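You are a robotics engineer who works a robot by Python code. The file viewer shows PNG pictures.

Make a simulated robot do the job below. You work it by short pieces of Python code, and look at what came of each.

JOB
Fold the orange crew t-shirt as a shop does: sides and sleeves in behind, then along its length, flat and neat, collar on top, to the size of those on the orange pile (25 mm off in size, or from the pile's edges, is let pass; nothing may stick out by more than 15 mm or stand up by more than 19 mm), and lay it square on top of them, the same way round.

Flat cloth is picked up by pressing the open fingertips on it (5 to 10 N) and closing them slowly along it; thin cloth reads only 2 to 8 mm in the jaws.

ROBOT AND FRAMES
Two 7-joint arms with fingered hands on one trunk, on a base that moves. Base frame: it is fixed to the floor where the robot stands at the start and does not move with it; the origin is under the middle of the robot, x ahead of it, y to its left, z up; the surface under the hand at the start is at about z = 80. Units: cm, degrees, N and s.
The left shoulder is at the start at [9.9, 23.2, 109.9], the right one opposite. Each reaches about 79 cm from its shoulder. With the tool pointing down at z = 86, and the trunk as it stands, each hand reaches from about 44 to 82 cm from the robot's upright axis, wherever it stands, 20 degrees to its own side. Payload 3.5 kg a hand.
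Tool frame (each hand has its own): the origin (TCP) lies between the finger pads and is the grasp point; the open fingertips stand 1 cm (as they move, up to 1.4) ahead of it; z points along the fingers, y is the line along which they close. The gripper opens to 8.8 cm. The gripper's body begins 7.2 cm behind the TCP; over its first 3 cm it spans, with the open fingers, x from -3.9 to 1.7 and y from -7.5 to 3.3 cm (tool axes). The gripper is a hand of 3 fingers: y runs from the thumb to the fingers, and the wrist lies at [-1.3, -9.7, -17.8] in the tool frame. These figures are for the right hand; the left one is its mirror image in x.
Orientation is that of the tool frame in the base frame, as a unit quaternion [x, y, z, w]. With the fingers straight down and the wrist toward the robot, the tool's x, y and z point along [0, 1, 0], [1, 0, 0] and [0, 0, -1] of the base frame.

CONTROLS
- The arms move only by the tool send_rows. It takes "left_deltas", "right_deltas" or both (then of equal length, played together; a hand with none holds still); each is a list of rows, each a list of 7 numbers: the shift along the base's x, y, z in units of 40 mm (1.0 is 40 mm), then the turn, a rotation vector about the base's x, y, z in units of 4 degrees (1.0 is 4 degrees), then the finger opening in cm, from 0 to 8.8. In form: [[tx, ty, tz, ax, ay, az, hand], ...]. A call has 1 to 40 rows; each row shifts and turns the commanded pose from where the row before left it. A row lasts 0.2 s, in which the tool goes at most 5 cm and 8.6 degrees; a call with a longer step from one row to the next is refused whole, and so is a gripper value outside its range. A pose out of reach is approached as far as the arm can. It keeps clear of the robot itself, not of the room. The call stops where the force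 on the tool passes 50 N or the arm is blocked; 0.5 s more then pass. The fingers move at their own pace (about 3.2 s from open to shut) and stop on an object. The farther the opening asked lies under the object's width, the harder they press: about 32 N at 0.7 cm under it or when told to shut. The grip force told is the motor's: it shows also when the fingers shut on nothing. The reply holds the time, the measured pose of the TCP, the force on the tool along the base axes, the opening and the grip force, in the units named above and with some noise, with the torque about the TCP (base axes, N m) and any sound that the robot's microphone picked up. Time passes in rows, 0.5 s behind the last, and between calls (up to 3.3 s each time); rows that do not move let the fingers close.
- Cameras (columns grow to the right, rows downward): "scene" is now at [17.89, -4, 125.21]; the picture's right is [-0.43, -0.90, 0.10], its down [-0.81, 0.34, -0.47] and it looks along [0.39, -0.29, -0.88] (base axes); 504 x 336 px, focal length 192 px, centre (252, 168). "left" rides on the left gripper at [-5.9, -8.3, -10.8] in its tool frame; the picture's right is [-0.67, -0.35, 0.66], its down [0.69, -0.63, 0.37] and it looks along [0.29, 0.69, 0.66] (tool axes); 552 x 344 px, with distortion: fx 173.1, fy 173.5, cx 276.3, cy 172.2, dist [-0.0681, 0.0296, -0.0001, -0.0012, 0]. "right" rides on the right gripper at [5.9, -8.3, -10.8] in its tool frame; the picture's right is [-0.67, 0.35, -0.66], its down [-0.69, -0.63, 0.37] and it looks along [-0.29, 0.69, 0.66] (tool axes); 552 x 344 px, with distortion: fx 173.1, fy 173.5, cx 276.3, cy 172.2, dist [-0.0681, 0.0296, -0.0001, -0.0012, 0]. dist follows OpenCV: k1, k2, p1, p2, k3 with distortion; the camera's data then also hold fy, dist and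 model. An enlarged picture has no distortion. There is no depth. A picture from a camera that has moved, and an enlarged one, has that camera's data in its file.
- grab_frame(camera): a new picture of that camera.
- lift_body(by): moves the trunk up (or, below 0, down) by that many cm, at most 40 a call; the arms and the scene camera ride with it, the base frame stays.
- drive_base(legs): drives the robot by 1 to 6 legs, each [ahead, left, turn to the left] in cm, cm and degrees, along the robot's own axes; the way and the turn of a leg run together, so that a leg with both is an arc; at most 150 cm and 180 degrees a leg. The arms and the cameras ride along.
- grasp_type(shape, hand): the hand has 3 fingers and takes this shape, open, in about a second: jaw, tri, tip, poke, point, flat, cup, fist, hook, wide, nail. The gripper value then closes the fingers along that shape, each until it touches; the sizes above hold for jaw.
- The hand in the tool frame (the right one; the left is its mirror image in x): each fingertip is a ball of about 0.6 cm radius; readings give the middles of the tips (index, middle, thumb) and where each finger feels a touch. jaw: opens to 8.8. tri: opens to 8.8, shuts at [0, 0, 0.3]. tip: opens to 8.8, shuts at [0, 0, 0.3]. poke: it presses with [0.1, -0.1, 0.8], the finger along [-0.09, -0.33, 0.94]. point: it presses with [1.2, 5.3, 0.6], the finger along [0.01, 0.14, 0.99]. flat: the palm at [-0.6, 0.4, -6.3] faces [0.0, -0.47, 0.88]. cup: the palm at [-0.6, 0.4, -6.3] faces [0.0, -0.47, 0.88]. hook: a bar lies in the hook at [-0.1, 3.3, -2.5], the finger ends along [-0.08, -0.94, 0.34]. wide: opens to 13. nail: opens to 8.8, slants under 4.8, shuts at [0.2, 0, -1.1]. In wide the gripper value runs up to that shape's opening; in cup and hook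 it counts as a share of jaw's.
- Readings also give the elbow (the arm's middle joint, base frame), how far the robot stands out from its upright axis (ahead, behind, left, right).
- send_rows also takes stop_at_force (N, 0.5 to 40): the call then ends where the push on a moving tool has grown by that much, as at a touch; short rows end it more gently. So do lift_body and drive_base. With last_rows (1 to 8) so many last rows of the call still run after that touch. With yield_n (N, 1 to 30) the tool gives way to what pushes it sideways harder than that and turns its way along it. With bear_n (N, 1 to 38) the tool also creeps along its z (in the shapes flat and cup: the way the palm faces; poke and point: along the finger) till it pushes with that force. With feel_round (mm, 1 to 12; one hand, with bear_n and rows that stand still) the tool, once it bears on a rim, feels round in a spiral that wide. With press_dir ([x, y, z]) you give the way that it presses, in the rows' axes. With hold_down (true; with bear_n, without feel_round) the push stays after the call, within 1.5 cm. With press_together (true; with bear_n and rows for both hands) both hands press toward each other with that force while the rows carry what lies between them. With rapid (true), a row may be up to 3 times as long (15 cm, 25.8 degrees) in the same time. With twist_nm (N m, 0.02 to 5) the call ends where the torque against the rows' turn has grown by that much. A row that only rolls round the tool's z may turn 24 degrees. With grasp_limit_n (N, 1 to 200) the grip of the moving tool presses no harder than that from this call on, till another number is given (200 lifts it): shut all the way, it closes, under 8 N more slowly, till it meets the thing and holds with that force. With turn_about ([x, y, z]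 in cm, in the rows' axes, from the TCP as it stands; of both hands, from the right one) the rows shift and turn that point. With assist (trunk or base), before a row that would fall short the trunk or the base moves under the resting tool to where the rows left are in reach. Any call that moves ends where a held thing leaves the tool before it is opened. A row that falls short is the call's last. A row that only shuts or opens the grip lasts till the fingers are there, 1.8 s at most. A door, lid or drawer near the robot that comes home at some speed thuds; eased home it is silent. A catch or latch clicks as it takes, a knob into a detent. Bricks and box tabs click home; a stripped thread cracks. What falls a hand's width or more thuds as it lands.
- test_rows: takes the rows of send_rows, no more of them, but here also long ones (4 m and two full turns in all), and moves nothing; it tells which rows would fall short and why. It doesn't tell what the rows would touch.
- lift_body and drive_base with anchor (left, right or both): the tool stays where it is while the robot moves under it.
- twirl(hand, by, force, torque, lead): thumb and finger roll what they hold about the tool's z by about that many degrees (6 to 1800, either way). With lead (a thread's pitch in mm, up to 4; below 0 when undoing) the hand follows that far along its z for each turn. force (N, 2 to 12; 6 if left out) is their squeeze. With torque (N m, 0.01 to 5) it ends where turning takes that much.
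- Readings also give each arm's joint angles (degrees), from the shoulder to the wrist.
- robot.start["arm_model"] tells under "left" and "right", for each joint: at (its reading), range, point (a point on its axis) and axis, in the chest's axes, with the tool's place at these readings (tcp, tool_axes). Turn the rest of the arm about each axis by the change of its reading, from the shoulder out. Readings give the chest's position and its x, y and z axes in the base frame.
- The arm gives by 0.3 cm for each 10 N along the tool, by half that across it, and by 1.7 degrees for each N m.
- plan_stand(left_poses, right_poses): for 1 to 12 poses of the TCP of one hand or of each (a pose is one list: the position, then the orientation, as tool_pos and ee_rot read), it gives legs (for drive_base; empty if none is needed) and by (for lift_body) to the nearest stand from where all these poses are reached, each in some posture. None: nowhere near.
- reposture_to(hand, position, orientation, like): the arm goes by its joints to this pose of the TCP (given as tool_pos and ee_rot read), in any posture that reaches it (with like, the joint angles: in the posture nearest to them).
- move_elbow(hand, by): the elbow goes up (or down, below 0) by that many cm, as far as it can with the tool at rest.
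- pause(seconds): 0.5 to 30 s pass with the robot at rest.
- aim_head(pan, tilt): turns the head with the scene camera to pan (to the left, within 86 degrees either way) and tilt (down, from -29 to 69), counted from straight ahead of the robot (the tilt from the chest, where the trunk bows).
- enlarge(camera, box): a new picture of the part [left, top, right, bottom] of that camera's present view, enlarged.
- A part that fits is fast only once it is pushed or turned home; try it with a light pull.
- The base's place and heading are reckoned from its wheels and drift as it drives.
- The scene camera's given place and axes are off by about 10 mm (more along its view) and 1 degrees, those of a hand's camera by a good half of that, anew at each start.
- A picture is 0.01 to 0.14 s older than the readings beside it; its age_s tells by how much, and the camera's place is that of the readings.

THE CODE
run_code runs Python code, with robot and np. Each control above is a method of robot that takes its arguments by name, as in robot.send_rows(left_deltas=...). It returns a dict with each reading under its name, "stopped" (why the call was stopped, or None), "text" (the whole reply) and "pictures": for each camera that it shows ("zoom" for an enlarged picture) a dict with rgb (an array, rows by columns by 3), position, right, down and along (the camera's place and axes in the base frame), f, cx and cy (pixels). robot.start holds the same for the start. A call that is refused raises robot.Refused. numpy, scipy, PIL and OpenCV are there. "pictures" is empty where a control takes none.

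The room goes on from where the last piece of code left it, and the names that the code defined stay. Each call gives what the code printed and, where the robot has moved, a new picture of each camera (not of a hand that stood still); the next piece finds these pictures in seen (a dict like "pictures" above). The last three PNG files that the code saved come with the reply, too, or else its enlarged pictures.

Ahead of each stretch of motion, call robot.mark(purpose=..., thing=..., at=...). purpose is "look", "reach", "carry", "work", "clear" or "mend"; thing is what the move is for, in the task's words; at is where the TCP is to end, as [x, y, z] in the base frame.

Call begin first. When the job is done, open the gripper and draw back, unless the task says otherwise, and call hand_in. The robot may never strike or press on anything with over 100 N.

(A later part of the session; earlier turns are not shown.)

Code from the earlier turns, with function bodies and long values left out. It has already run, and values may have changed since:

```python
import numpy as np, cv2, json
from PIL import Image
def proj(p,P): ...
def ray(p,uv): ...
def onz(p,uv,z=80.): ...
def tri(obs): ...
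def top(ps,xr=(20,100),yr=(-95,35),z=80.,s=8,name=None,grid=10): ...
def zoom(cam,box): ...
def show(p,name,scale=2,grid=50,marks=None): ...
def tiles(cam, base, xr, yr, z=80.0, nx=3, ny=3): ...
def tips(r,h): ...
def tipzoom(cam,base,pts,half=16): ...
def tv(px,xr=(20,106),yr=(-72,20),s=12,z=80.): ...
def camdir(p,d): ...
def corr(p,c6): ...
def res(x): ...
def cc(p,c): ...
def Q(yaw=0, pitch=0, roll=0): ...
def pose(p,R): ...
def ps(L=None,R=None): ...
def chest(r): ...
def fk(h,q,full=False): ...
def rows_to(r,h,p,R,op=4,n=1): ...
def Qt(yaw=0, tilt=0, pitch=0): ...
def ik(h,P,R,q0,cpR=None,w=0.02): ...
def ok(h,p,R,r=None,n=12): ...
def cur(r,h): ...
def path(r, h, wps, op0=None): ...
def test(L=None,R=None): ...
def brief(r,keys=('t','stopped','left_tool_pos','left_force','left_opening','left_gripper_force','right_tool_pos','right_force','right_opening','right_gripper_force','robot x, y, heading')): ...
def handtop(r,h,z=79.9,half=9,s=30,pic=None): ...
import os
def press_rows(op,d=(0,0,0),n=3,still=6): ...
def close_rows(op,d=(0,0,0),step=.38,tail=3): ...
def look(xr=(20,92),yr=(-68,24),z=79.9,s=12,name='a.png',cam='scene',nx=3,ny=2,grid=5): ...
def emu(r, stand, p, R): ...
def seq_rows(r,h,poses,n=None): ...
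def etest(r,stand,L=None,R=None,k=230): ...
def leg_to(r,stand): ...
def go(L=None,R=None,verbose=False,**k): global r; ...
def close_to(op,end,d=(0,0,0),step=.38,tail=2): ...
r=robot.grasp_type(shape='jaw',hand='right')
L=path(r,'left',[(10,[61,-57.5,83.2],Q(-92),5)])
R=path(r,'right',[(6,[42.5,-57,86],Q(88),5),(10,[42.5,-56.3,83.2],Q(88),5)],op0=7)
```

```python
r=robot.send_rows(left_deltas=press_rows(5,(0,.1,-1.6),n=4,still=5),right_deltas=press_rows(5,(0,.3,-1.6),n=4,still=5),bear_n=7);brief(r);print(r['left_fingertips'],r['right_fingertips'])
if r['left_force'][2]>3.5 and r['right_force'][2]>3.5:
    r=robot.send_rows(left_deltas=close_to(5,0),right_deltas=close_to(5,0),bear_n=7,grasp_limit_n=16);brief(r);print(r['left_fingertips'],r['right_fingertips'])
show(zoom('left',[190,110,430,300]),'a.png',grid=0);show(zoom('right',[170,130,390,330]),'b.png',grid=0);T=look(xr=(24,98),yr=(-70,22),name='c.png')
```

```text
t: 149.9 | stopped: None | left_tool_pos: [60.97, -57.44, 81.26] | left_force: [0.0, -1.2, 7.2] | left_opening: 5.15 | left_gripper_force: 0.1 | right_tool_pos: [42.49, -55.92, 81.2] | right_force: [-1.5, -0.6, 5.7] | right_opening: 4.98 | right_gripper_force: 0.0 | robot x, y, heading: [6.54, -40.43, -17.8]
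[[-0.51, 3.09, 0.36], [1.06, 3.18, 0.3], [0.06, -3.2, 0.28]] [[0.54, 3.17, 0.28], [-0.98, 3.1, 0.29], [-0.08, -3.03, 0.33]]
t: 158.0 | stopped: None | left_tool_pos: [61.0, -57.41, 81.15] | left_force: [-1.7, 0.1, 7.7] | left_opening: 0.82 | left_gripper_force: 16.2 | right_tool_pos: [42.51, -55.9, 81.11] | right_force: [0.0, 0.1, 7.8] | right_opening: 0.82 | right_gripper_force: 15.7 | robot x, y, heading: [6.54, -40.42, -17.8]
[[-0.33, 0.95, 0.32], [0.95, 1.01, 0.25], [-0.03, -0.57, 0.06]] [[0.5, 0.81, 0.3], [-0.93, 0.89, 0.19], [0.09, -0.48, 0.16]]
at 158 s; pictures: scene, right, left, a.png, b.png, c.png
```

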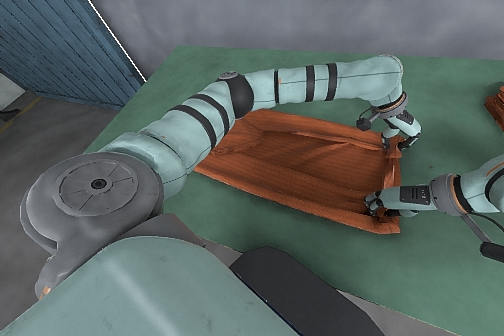

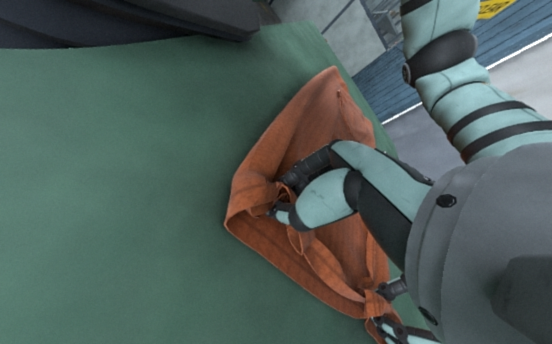

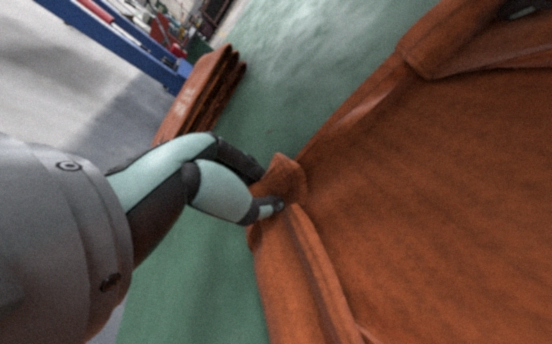

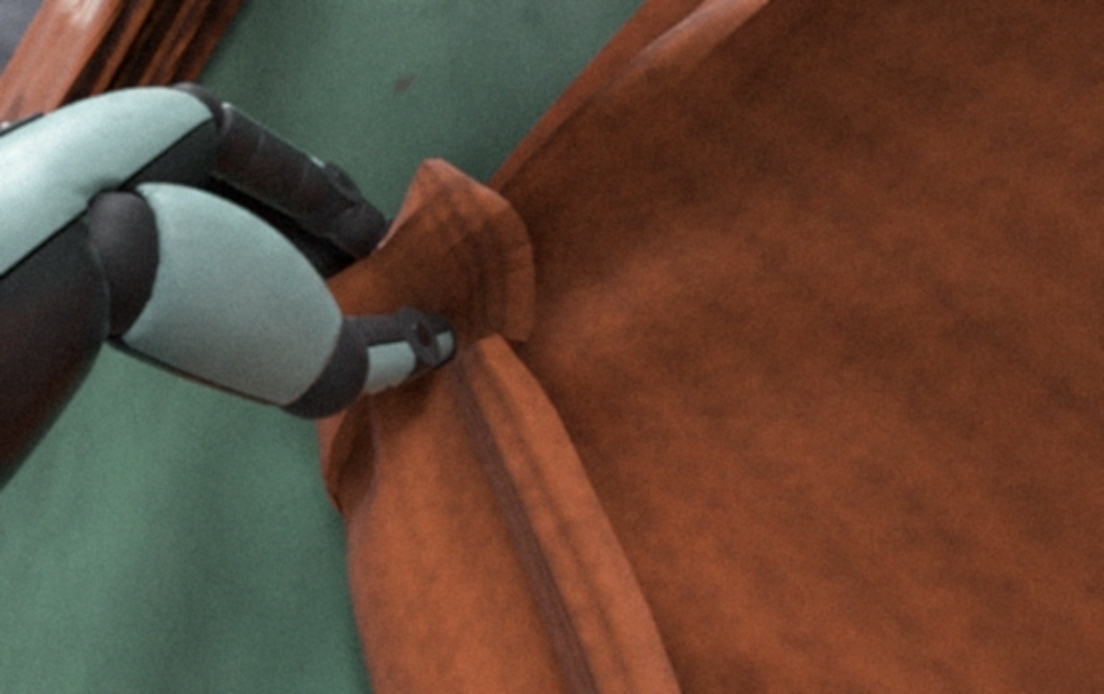

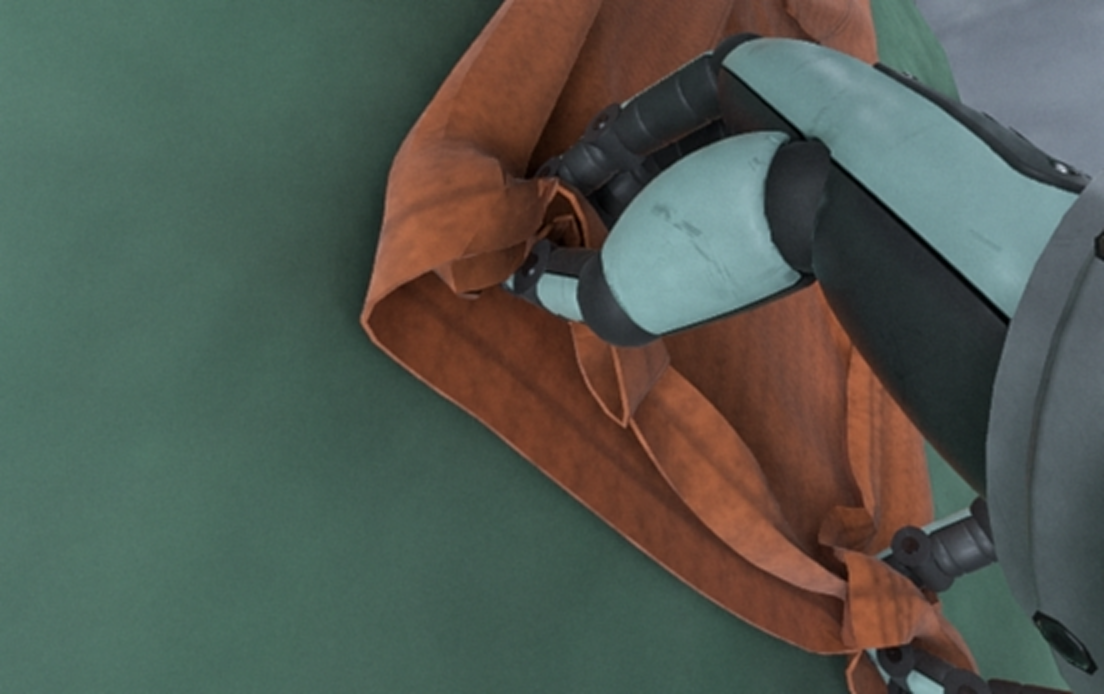

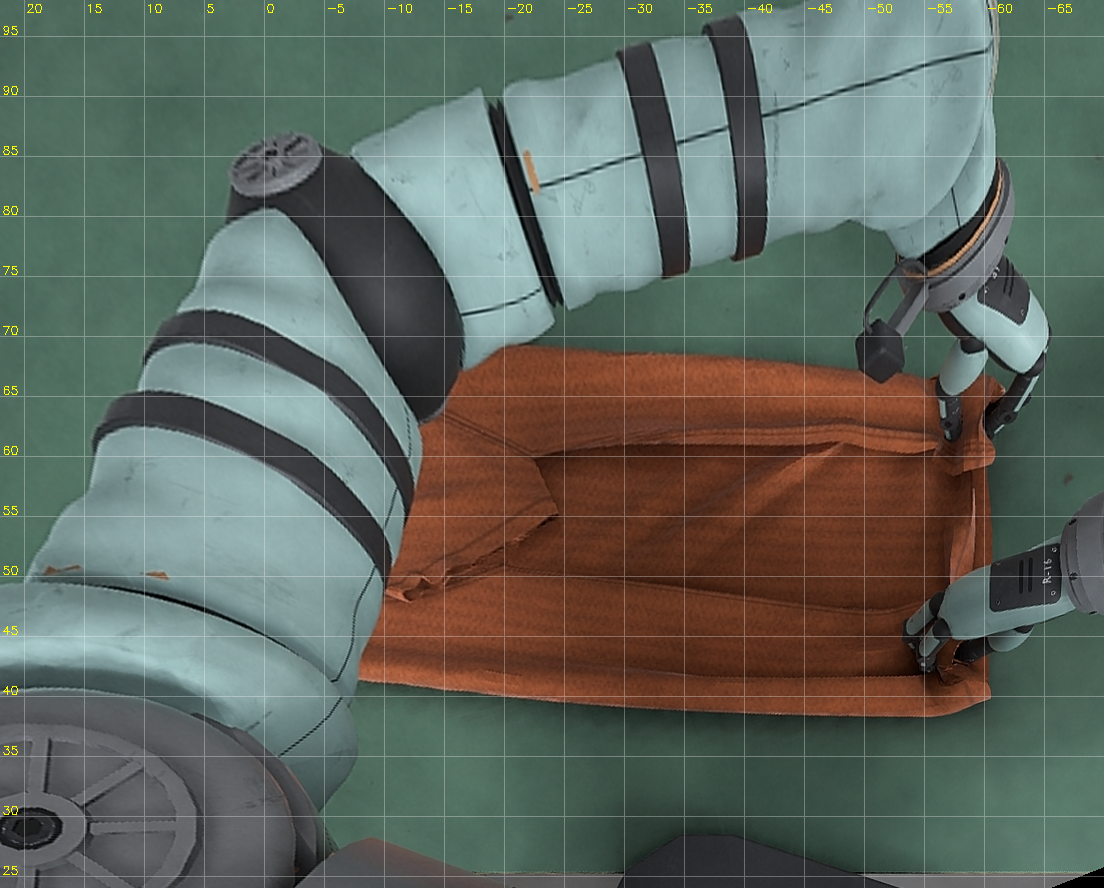

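```python
robot.mark(purpose='work',thing='hem half of the orange t-shirt: fold along its length',at=[46,4,84])
L=path(r,'left',[(4,[61,-57.2,84],Q(-92),0),(12,[61.3,-52.5,94.5],Q(-93),0),(21,[62,-42.5,105],Q(-95),0)])
R=path(r,'right',[(4,[42.5,-55.7,84],Q(88),0),(12,[42.8,-50.8,94.5],Q(87),0),(21,[43.4,-40.3,105],Q(85),0)])
go(L,R);print(r['left_fingertips'],r['right_fingertips'])
T=look(xr=(24,98),yr=(-70,22),name='a.png');show(zoom('scene',[120,20,440,260]),'b.png',grid=0)
```

```text
t: 163.3 | stopped: None | left_tool_pos: [61.98, -42.5, 104.62] | left_force: [-0.3, -0.1, -1.4] | left_opening: 0.72 | left_gripper_force: 16.0 | right_tool_pos: [43.42, -40.32, 104.74] | right_force: [-1.4, -1.0, -1.6] | right_opening: 0.78 | right_gripper_force: 15.7 | robot x, y, heading: [6.54, -40.42, -17.8]
[[-0.33, 0.95, 0.32], [0.88, 0.91, 0.26], [-0.07, -0.64, 0.13]] [[0.5, 0.81, 0.3], [-0.93, 0.89, 0.19], [0.02, -0.47, 0.12]]
at 164 s; pictures: scene, right, left, a.png, b.png
```

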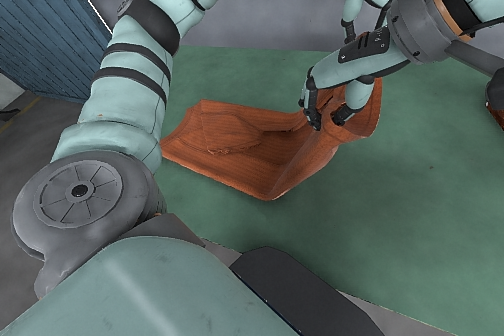

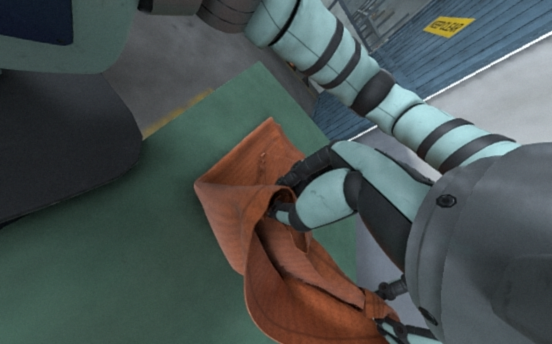

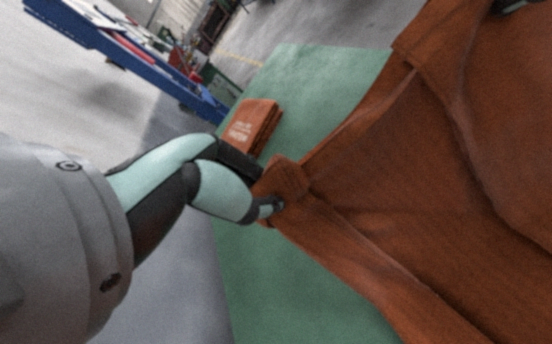

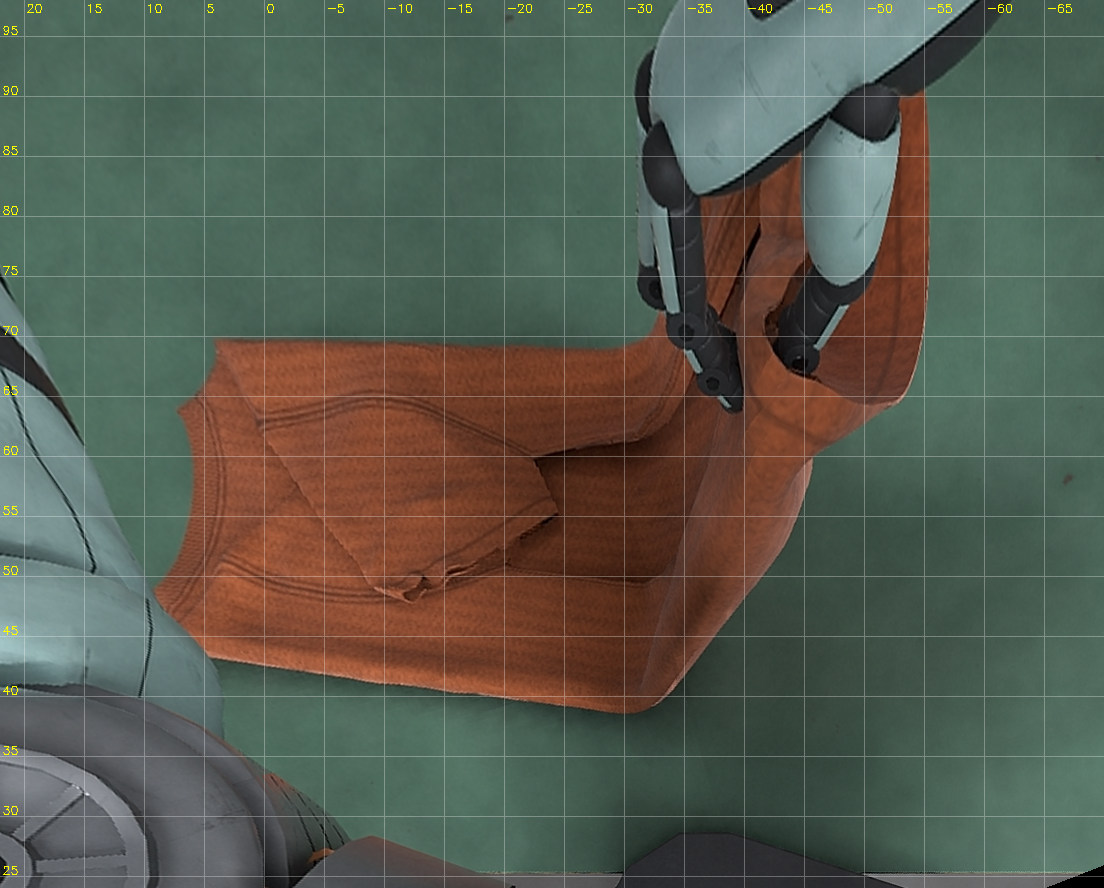

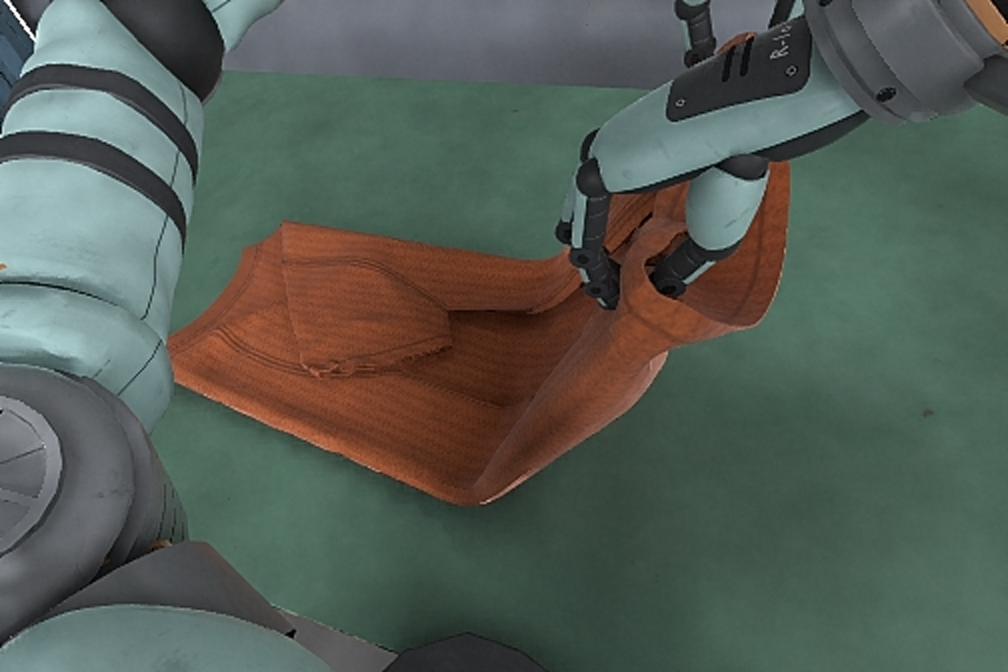

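```python
D=np.array([0.5,25,0])
L=path(r,'left',[(8,np.array([63.8,-6.5,97])-D,Q(-95,5),0),(18,np.array([64.7,1.2,84])-D,Q(-95,15),0)])
R=path(r,'right',[(8,np.array([45.4,-4.6,97])-D,Q(85,-5),0),(18,np.array([46.3,3.0,84])-D,Q(85,-15),0)])
t=robot.test_rows(left_deltas=L,right_deltas=R)['text'];print(t)
if 'fall short' not in t:
    r=robot.drive_base(legs=[leg_to(r,(7.0,-15.4,-17.8))]);brief(r)
    T=look(xr=(24,98),yr=(-60,32),name='a.png')
```

```text
right hand would fall short: row 14, 15, 16, 17 (row 14: the arm would meet the robot's body; short by 0.9 cm and 0.0 degrees; no clear posture reaches the last pose from here; it does with the base 7.1 cm ahead and 7.1 to the left; it does with the tool turned by [15.0, -1.0, 0.0] degrees about the base axes; with assist the robot looks for a place from which the rows are in reach)
left fingertips at the last pose, as now bent (base frame): [[63.7, -24.7, 83.9], [65.0, -24.8, 83.9], [64.2, -23.2, 83.7]]
right fingertips at the last pose, as now bent (base frame): [[45.4, -21.3, 83.5], [46.8, -21.3, 83.6], [45.8, -22.5, 84.1]]
at 164 s; pictures: scene
```

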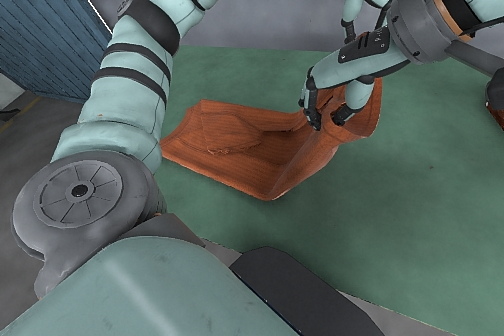

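```python
D=np.array([0.5,33,0])
L=path(r,'left',[(5,np.array([64,-3.5,97])-D,Q(-95,5),0),(13,np.array([64.7,1.2,84])-D,Q(-95,15),0),(20,np.array([65.3,9,83])-D,Q(-95,-5),3),(24,np.array([65.3,9,88])-D,Q(-95,-5),3)])
R=path(r,'right',[(5,np.array([45.6,-1.6,97])-D,Q(85,-3),0),(13,np.array([46.3,3.0,84])-D,Q(85,-8),0),(20,np.array([47,11,83])-D,Q(85,5),3),(24,np.array([47,11,88])-D,Q(85,5),3)])
t=robot.test_rows(left_deltas=L,right_deltas=R)['text'];print(t)
if 'fall short' not in t:
    r=robot.drive_base(legs=[leg_to(r,(7.0,-7.4,-17.8))]);brief(r)
    T=look(xr=(24,98),yr=(-60,32),name='a.png')
```

```text
every row is in reach
left fingertips at the last pose, as now bent (base frame): [[64.4, -24.8, 87.6], [65.7, -24.9, 87.6], [64.8, -23.3, 87.9]]
right fingertips at the last pose, as now bent (base frame): [[46.1, -21.2, 87.8], [47.5, -21.2, 87.9], [46.5, -22.5, 87.9]]
t: 166.7 | stopped: None | left_tool_pos: [62.6, -9.54, 104.6] | left_force: [0.1, -0.8, -1.9] | left_opening: 0.72 | left_gripper_force: 16.1 | right_tool_pos: [44.07, -7.41, 104.7] | right_force: [-1.7, -1.3, -0.6] | right_opening: 0.56 | right_gripper_force: 16.4 | robot x, y, heading: [7.24, -7.33, -17.7]
at 167 s; pictures: scene, right, left, a.png
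```

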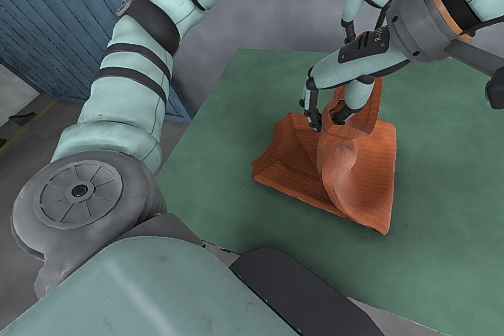

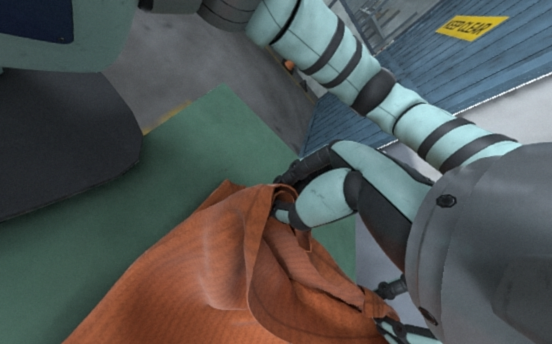

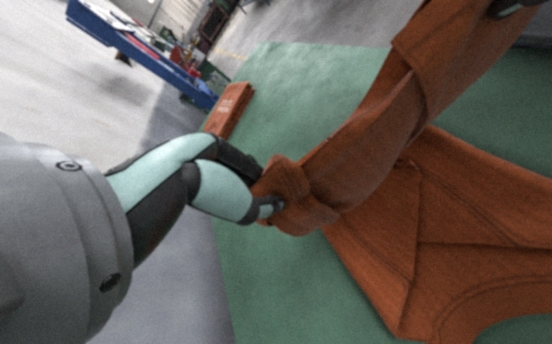

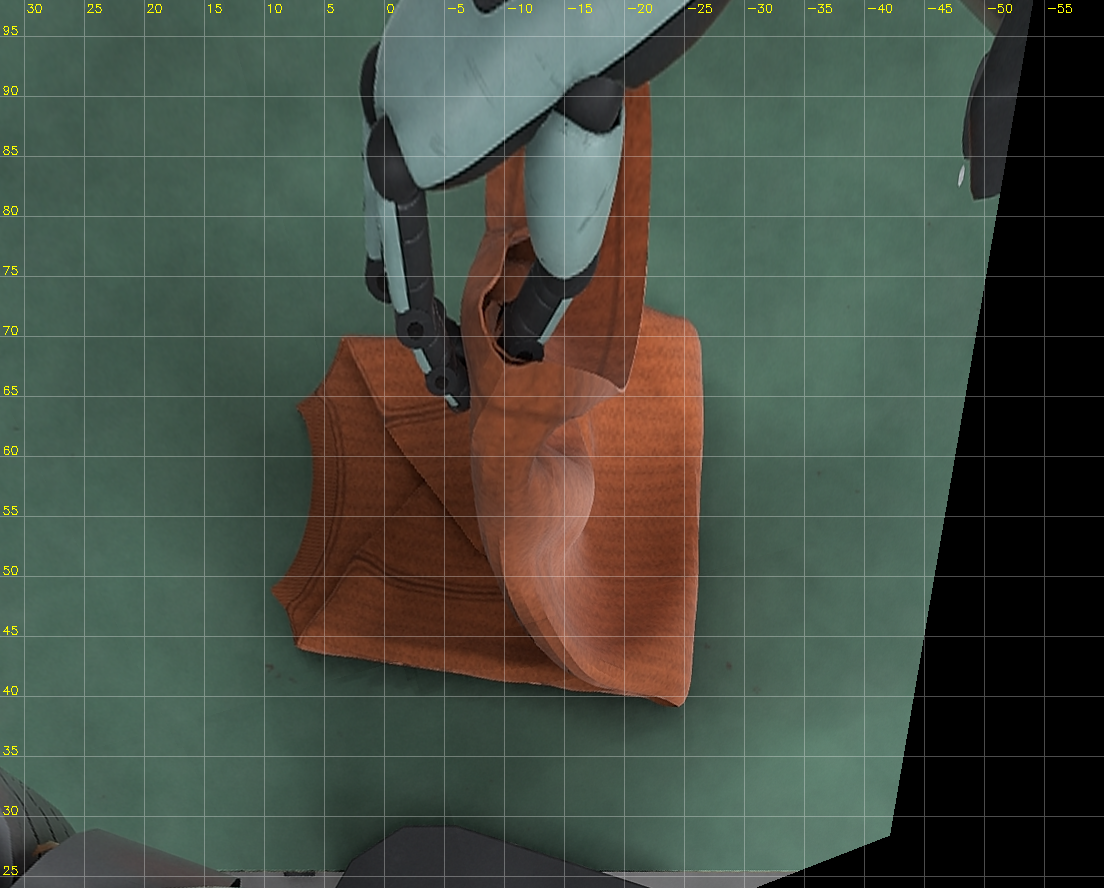

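```python
L=path(r,'left',[(6,[64,-4.3,97.5],Q(-95,5),0),(12,[64.8,-0.8,90],Q(-95,12),0),(18,[65.1,0.7,84.2],Q(-95,15),0)])
R=path(r,'right',[(6,[45.5,-1.9,97.5],Q(85,-3),0),(12,[46.3,1.6,90],Q(85,-8),0),(18,[46.6,3.0,84.2],Q(85,-10),0)])
go(L,R);print(r['left_fingertips'],r['right_fingertips'])
T=look(xr=(28,80),yr=(-40,24),name='a.png',z=81,s=16);show(zoom('right',[60,110,400,344]),'b.png',grid=0);show(zoom('left',[180,60,520,330]),'c.png',grid=0)
```

```text
t: 171.4 | stopped: None | left_tool_pos: [65.12, 0.69, 84.21] | left_force: [-0.1, 0.0, -1.4] | left_opening: 0.66 | left_gripper_force: 15.4 | right_tool_pos: [46.52, 3.03, 84.24] | right_force: [-0.8, -1.6, 0.8] | right_opening: 0.54 | right_gripper_force: 16.5 | robot x, y, heading: [7.24, -7.34, -17.7]
[[-0.59, 0.99, 0.32], [0.88, 0.91, 0.26], [-0.14, -0.51, 0.09]] [[0.73, 0.67, 0.25], [-0.96, 0.9, 0.19], [0.09, -0.61, 0.22]]
at 172 s; pictures: scene, right, left, a.png, b.png, c.png
```

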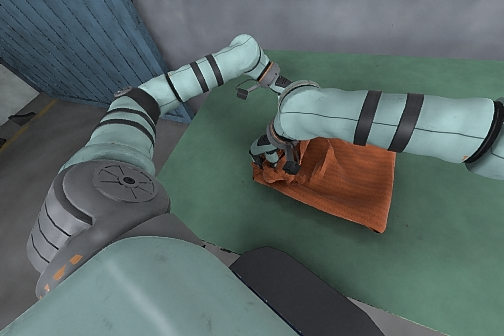

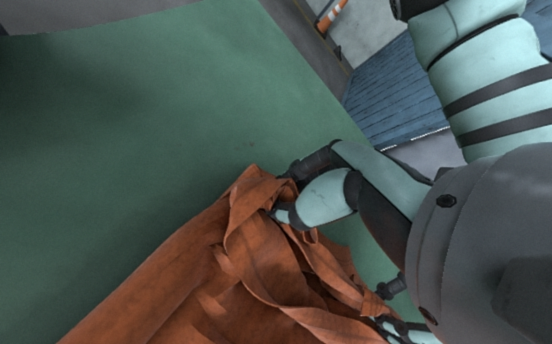

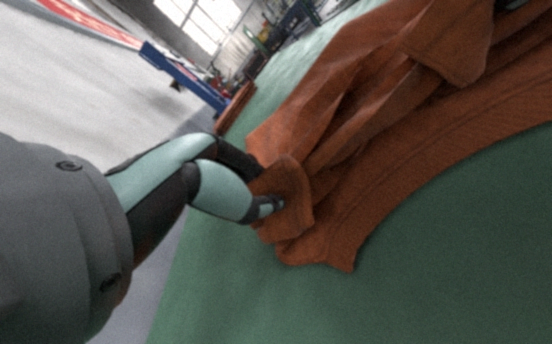

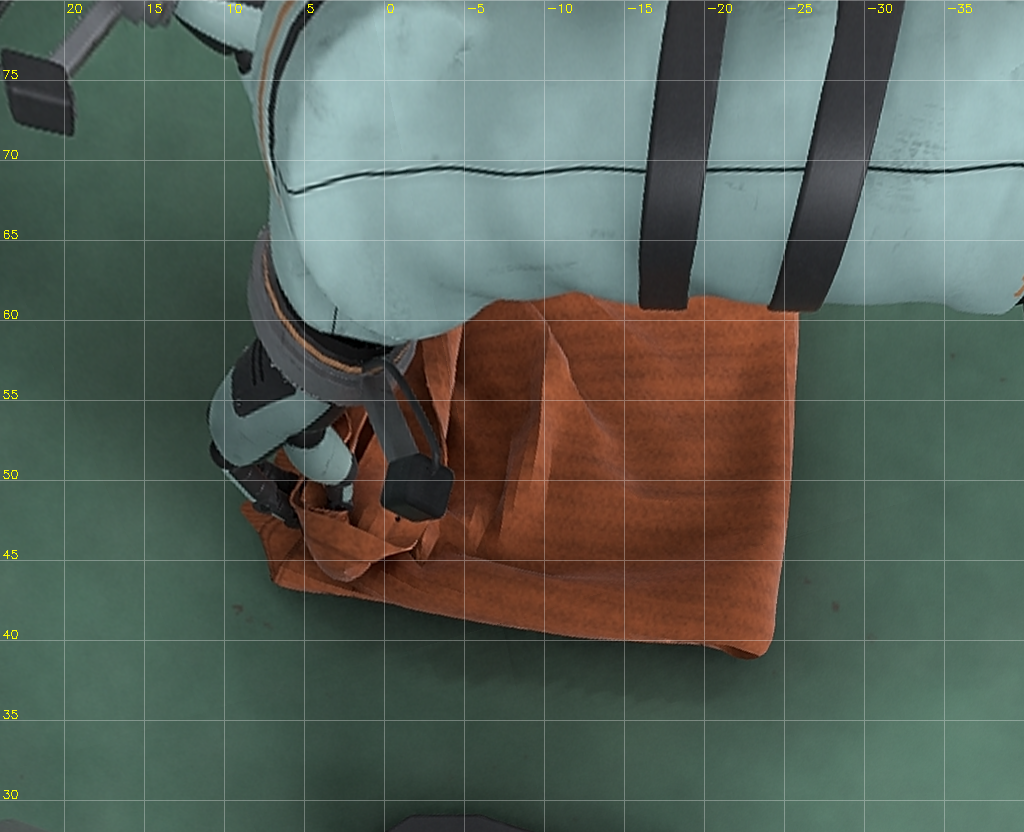

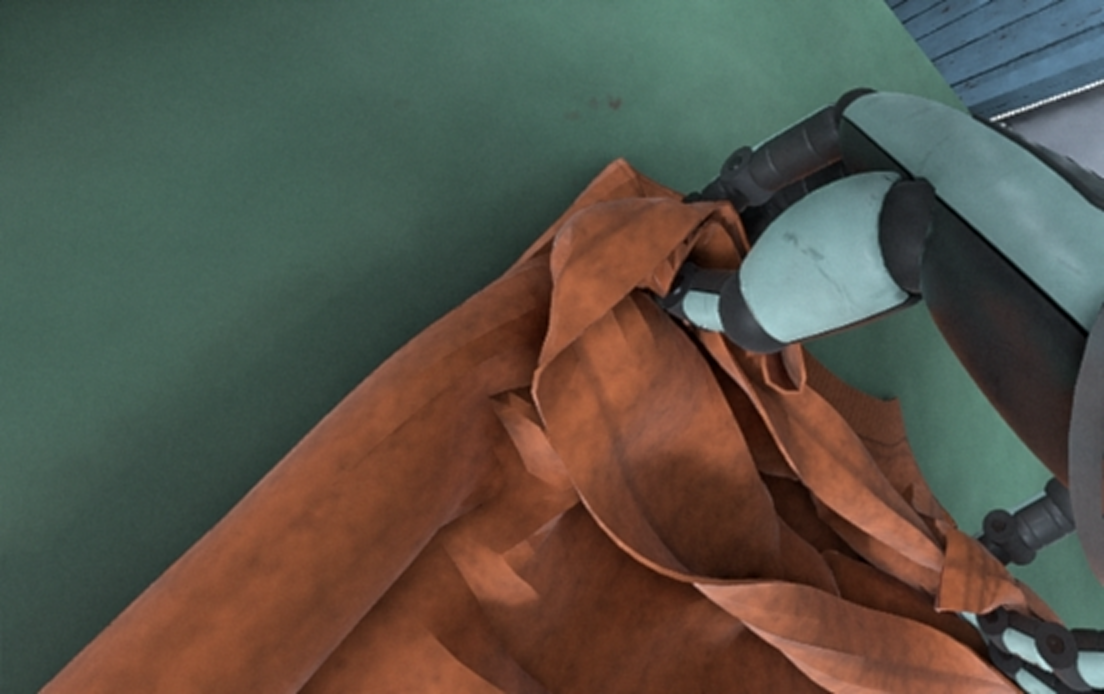

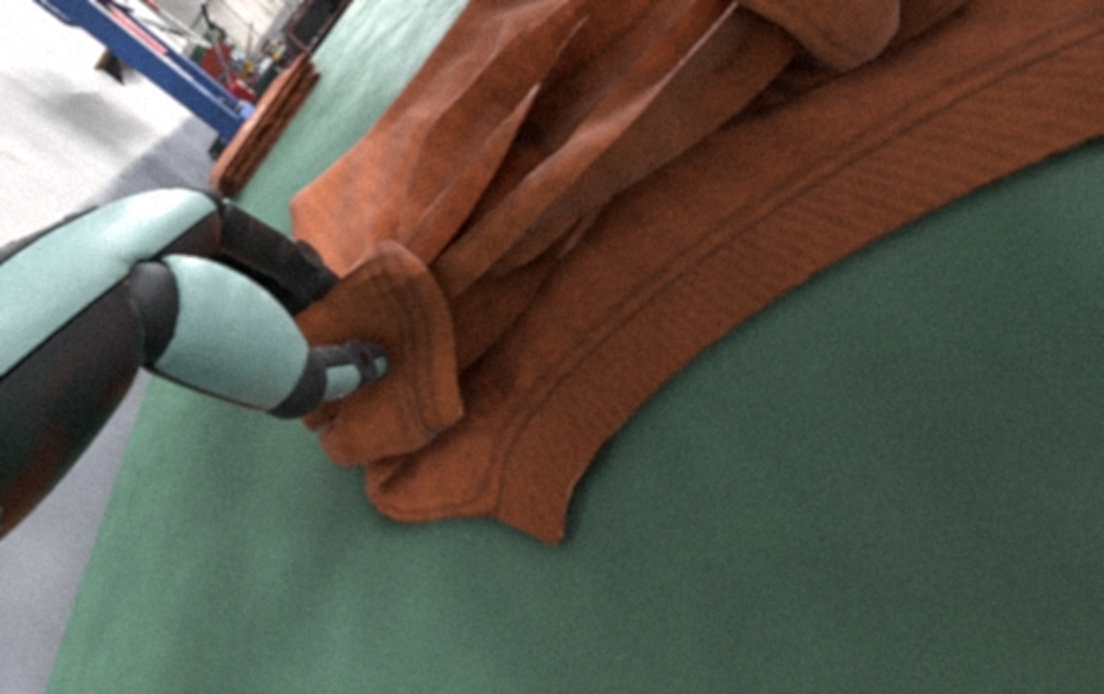

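```python
robot.mark(purpose='work',thing='hem of the orange t-shirt: lay flat',at=[47.3,11,83.2])
L=path(r,'left',[(3,[65.1,0.9,83.6],Q(-95,8),0),(9,[65.2,1.8,83.5],Q(-95,-6),3),(19,[66,9.3,83.2],Q(-95,-8),3),(24,[66,10,88],Q(-95,-3),3.5)])
R=path(r,'right',[(3,[46.6,3.2,83.6],Q(85,-4),0),(9,[46.7,4.1,83.5],Q(85,6),3),(19,[47.3,11.3,83.2],Q(85,8),3),(24,[47.3,11.3,88],Q(85,5),3.5)])
go(L,R);print(r['left_fingertips'],r['right_fingertips'])
T=look(xr=(28,80),yr=(-40,24),name='a.png',z=81,s=16);show(zoom('right',[100,170,420,344]),'b.png',grid=0);show(zoom('left',[180,0,520,270]),'c.png',grid=0)
```

```text
t: 177.5 | stopped: None | left_tool_pos: [65.9, 10.05, 87.96] | left_force: [-0.8, -0.9, -0.9] | left_opening: 3.44 | left_gripper_force: 0.1 | right_tool_pos: [47.32, 11.29, 87.98] | right_force: [-0.3, -1.3, -0.9] | right_opening: 3.49 | right_gripper_force: 0.1 | robot x, y, heading: [7.24, -7.34, -17.7]
[[-0.5, 2.25, 0.35], [0.87, 2.29, 0.33], [0.09, -2.42, 0.22]] [[0.47, 2.28, 0.24], [-0.96, 2.35, 0.27], [-0.18, -2.4, 0.18]]
at 178 s; pictures: scene, right, left, a.png, b.png, c.png
```

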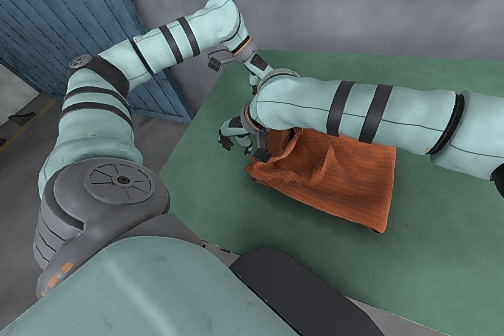

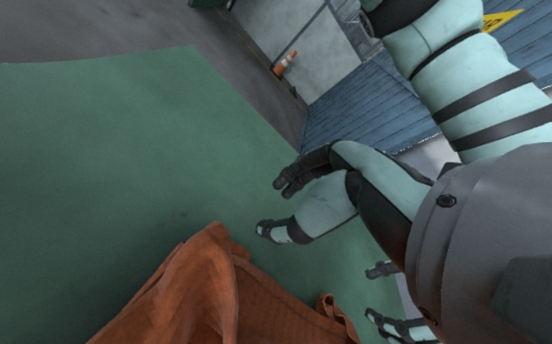

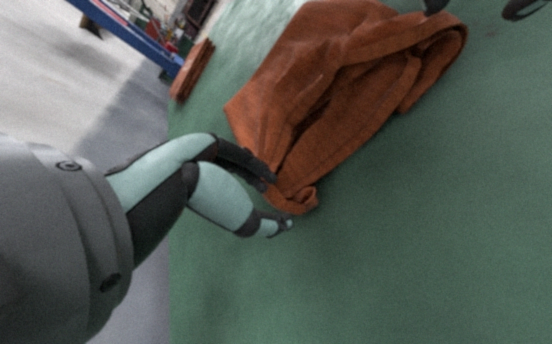

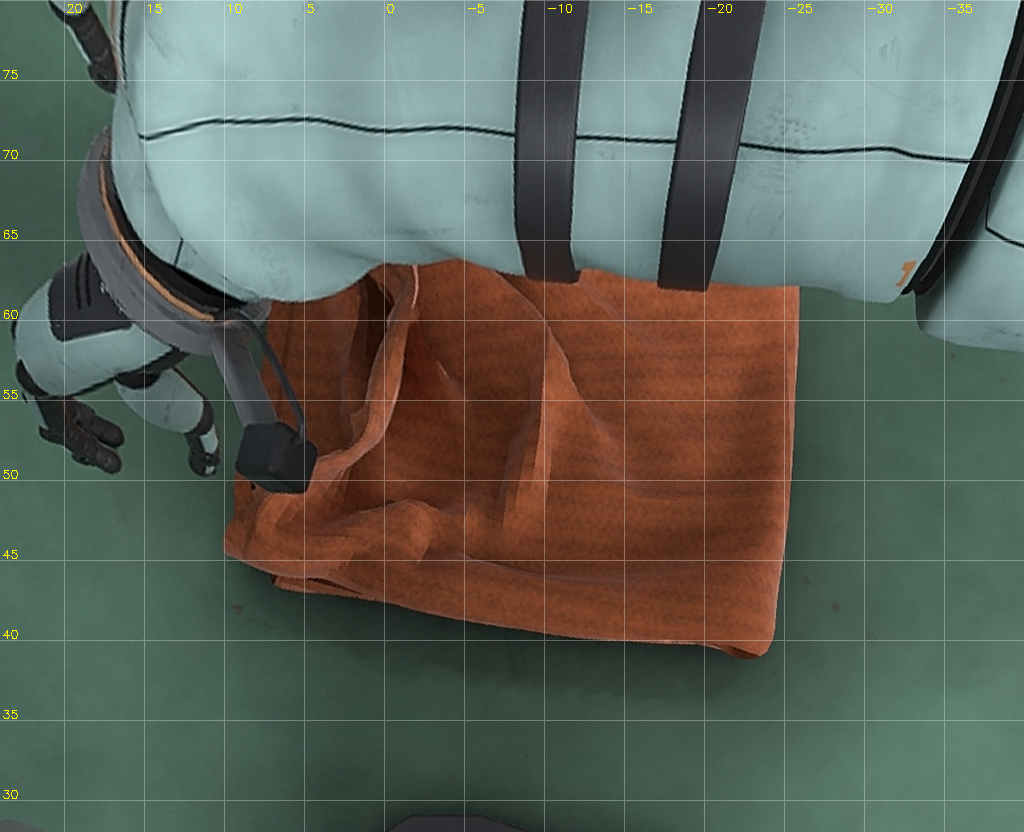

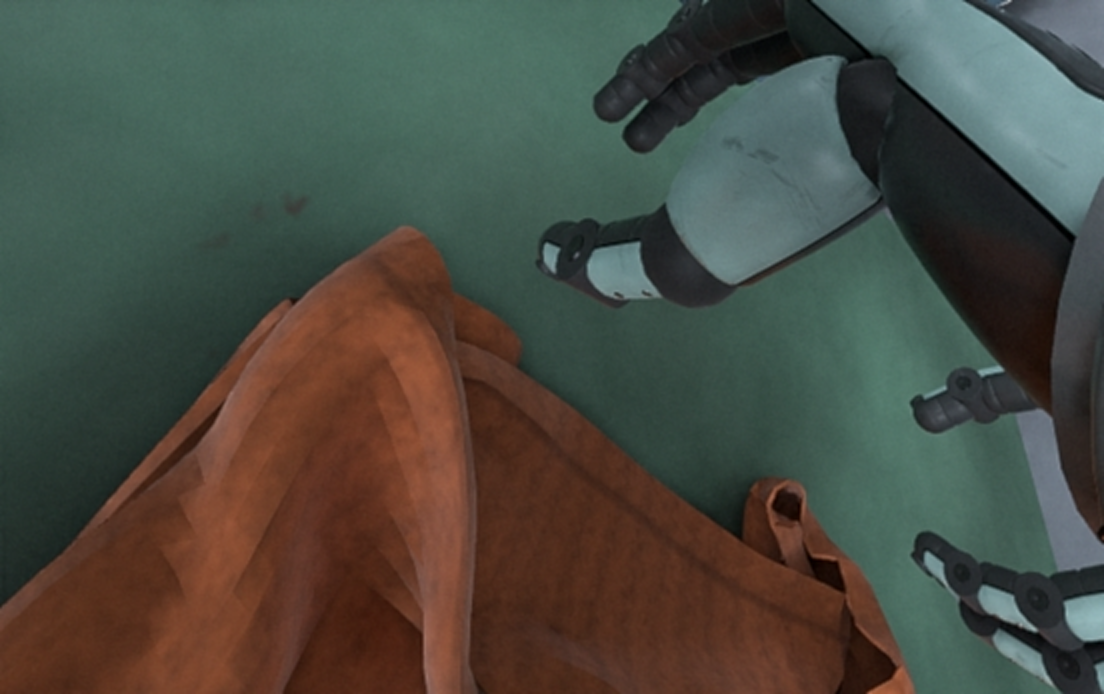

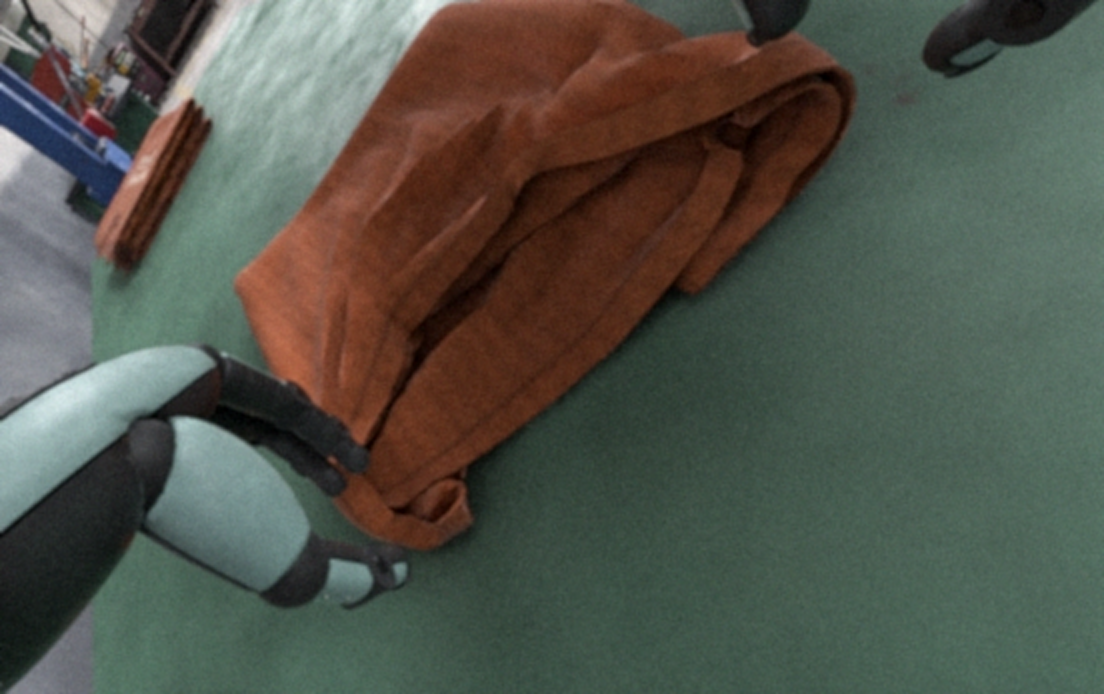

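```python
robot.mark(purpose='reach',thing='folded edge of the orange t-shirt',at=[42,-29,92])
R=path(r,'right',[(6,[46,4,93],Q(65,0),4),(20,[42,-29,92],Q(-20,0),4)])
go(None,R)
T=look(xr=(28,80),yr=(-40,24),name='a.png',z=81.5,s=16);za=zoom('scene',[235,95,410,245]);show(za,'b.png');zb=zoom('left',[250,0,480,230]);show(zb,'c.png')
```

```text
t: 182.0 | stopped: None | left_tool_pos: [65.97, 9.99, 87.94] | left_force: [0.0, -0.3, 0.4] | left_opening: 3.44 | left_gripper_force: 0.0 | right_tool_pos: [42.06, -29.04, 92.09] | right_force: [-1.3, -0.6, -0.5] | right_opening: 3.97 | right_gripper_force: 0.0 | robot x, y, heading: [7.24, -7.35, -17.7]
at 182 s; pictures: scene, right, a.png, b.png, c.png
```

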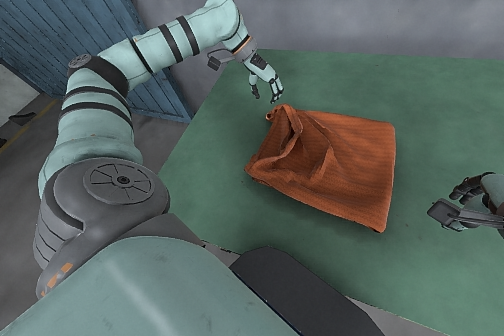

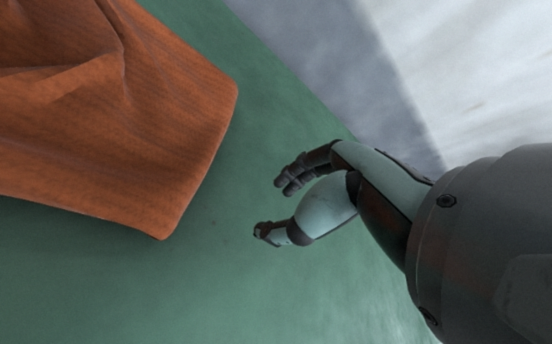

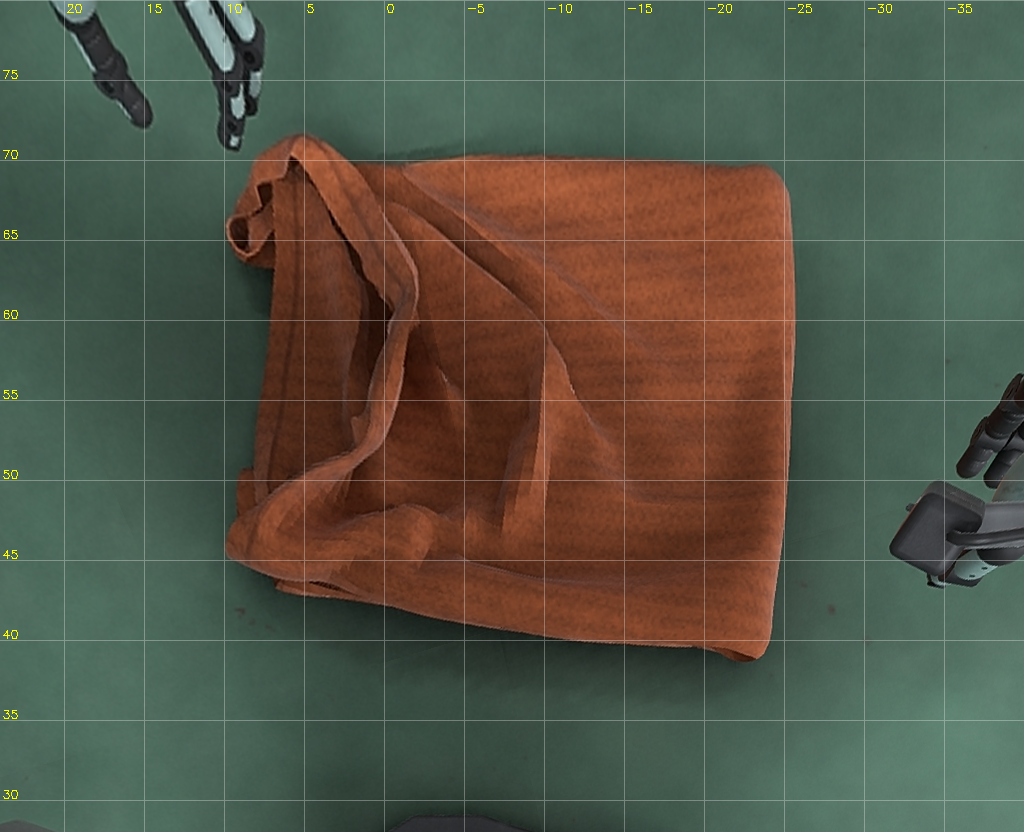

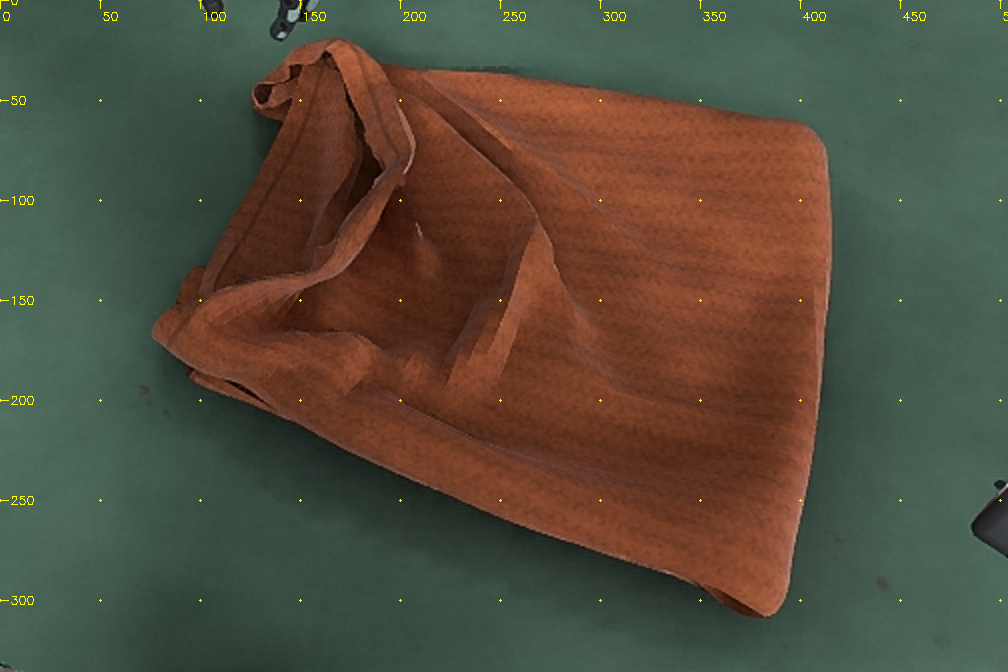

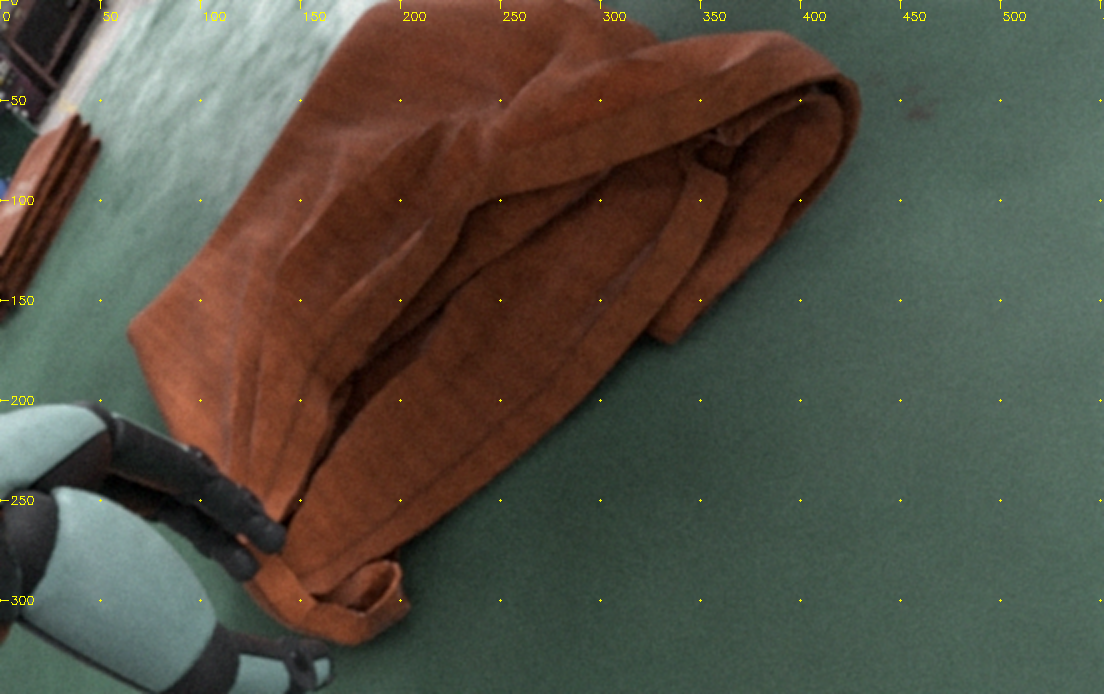

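```python
zac=cc(za,'scene');zbc=cc(zb,'left')
zr=zoom('right',[0,0,130,110]);show(zr,'c.png')
def epi(pa,uv,pb,zs=np.arange(80,87,1.)): return [proj(pb,onz(pa,uv,z)) for z in zs]
pts=[(188,92),(163,130),(77,166),(127,48),(165,33),(101,147),(207,75),(268,112),(178,168),(150,138),(171,22)]
im=cv2.resize(zb['rgb'],None,fx=2,fy=2,interpolation=cv2.INTER_CUBIC);im=cv2.convertScaleAbs(im,alpha=1.6)
for i,u in enumerate(pts[:7]):
    for z,m in zip(range(80,87),epi(zac,u,zbc)):
        c=(int(m[0]*2),int(m[1]*2));cv2.circle(im,c,2,(0,255,255),-1)
        if z in(80,83,86): cv2.putText(im,f'{i}:{z}',(c[0]+4,c[1]),0,.4,(255,255,0),1)
Image.fromarray(im).save('b.png');show(za,'a.png',marks=pts[:7])
```

```text
at 182 s; pictures: c.png, b.png, a.png
```

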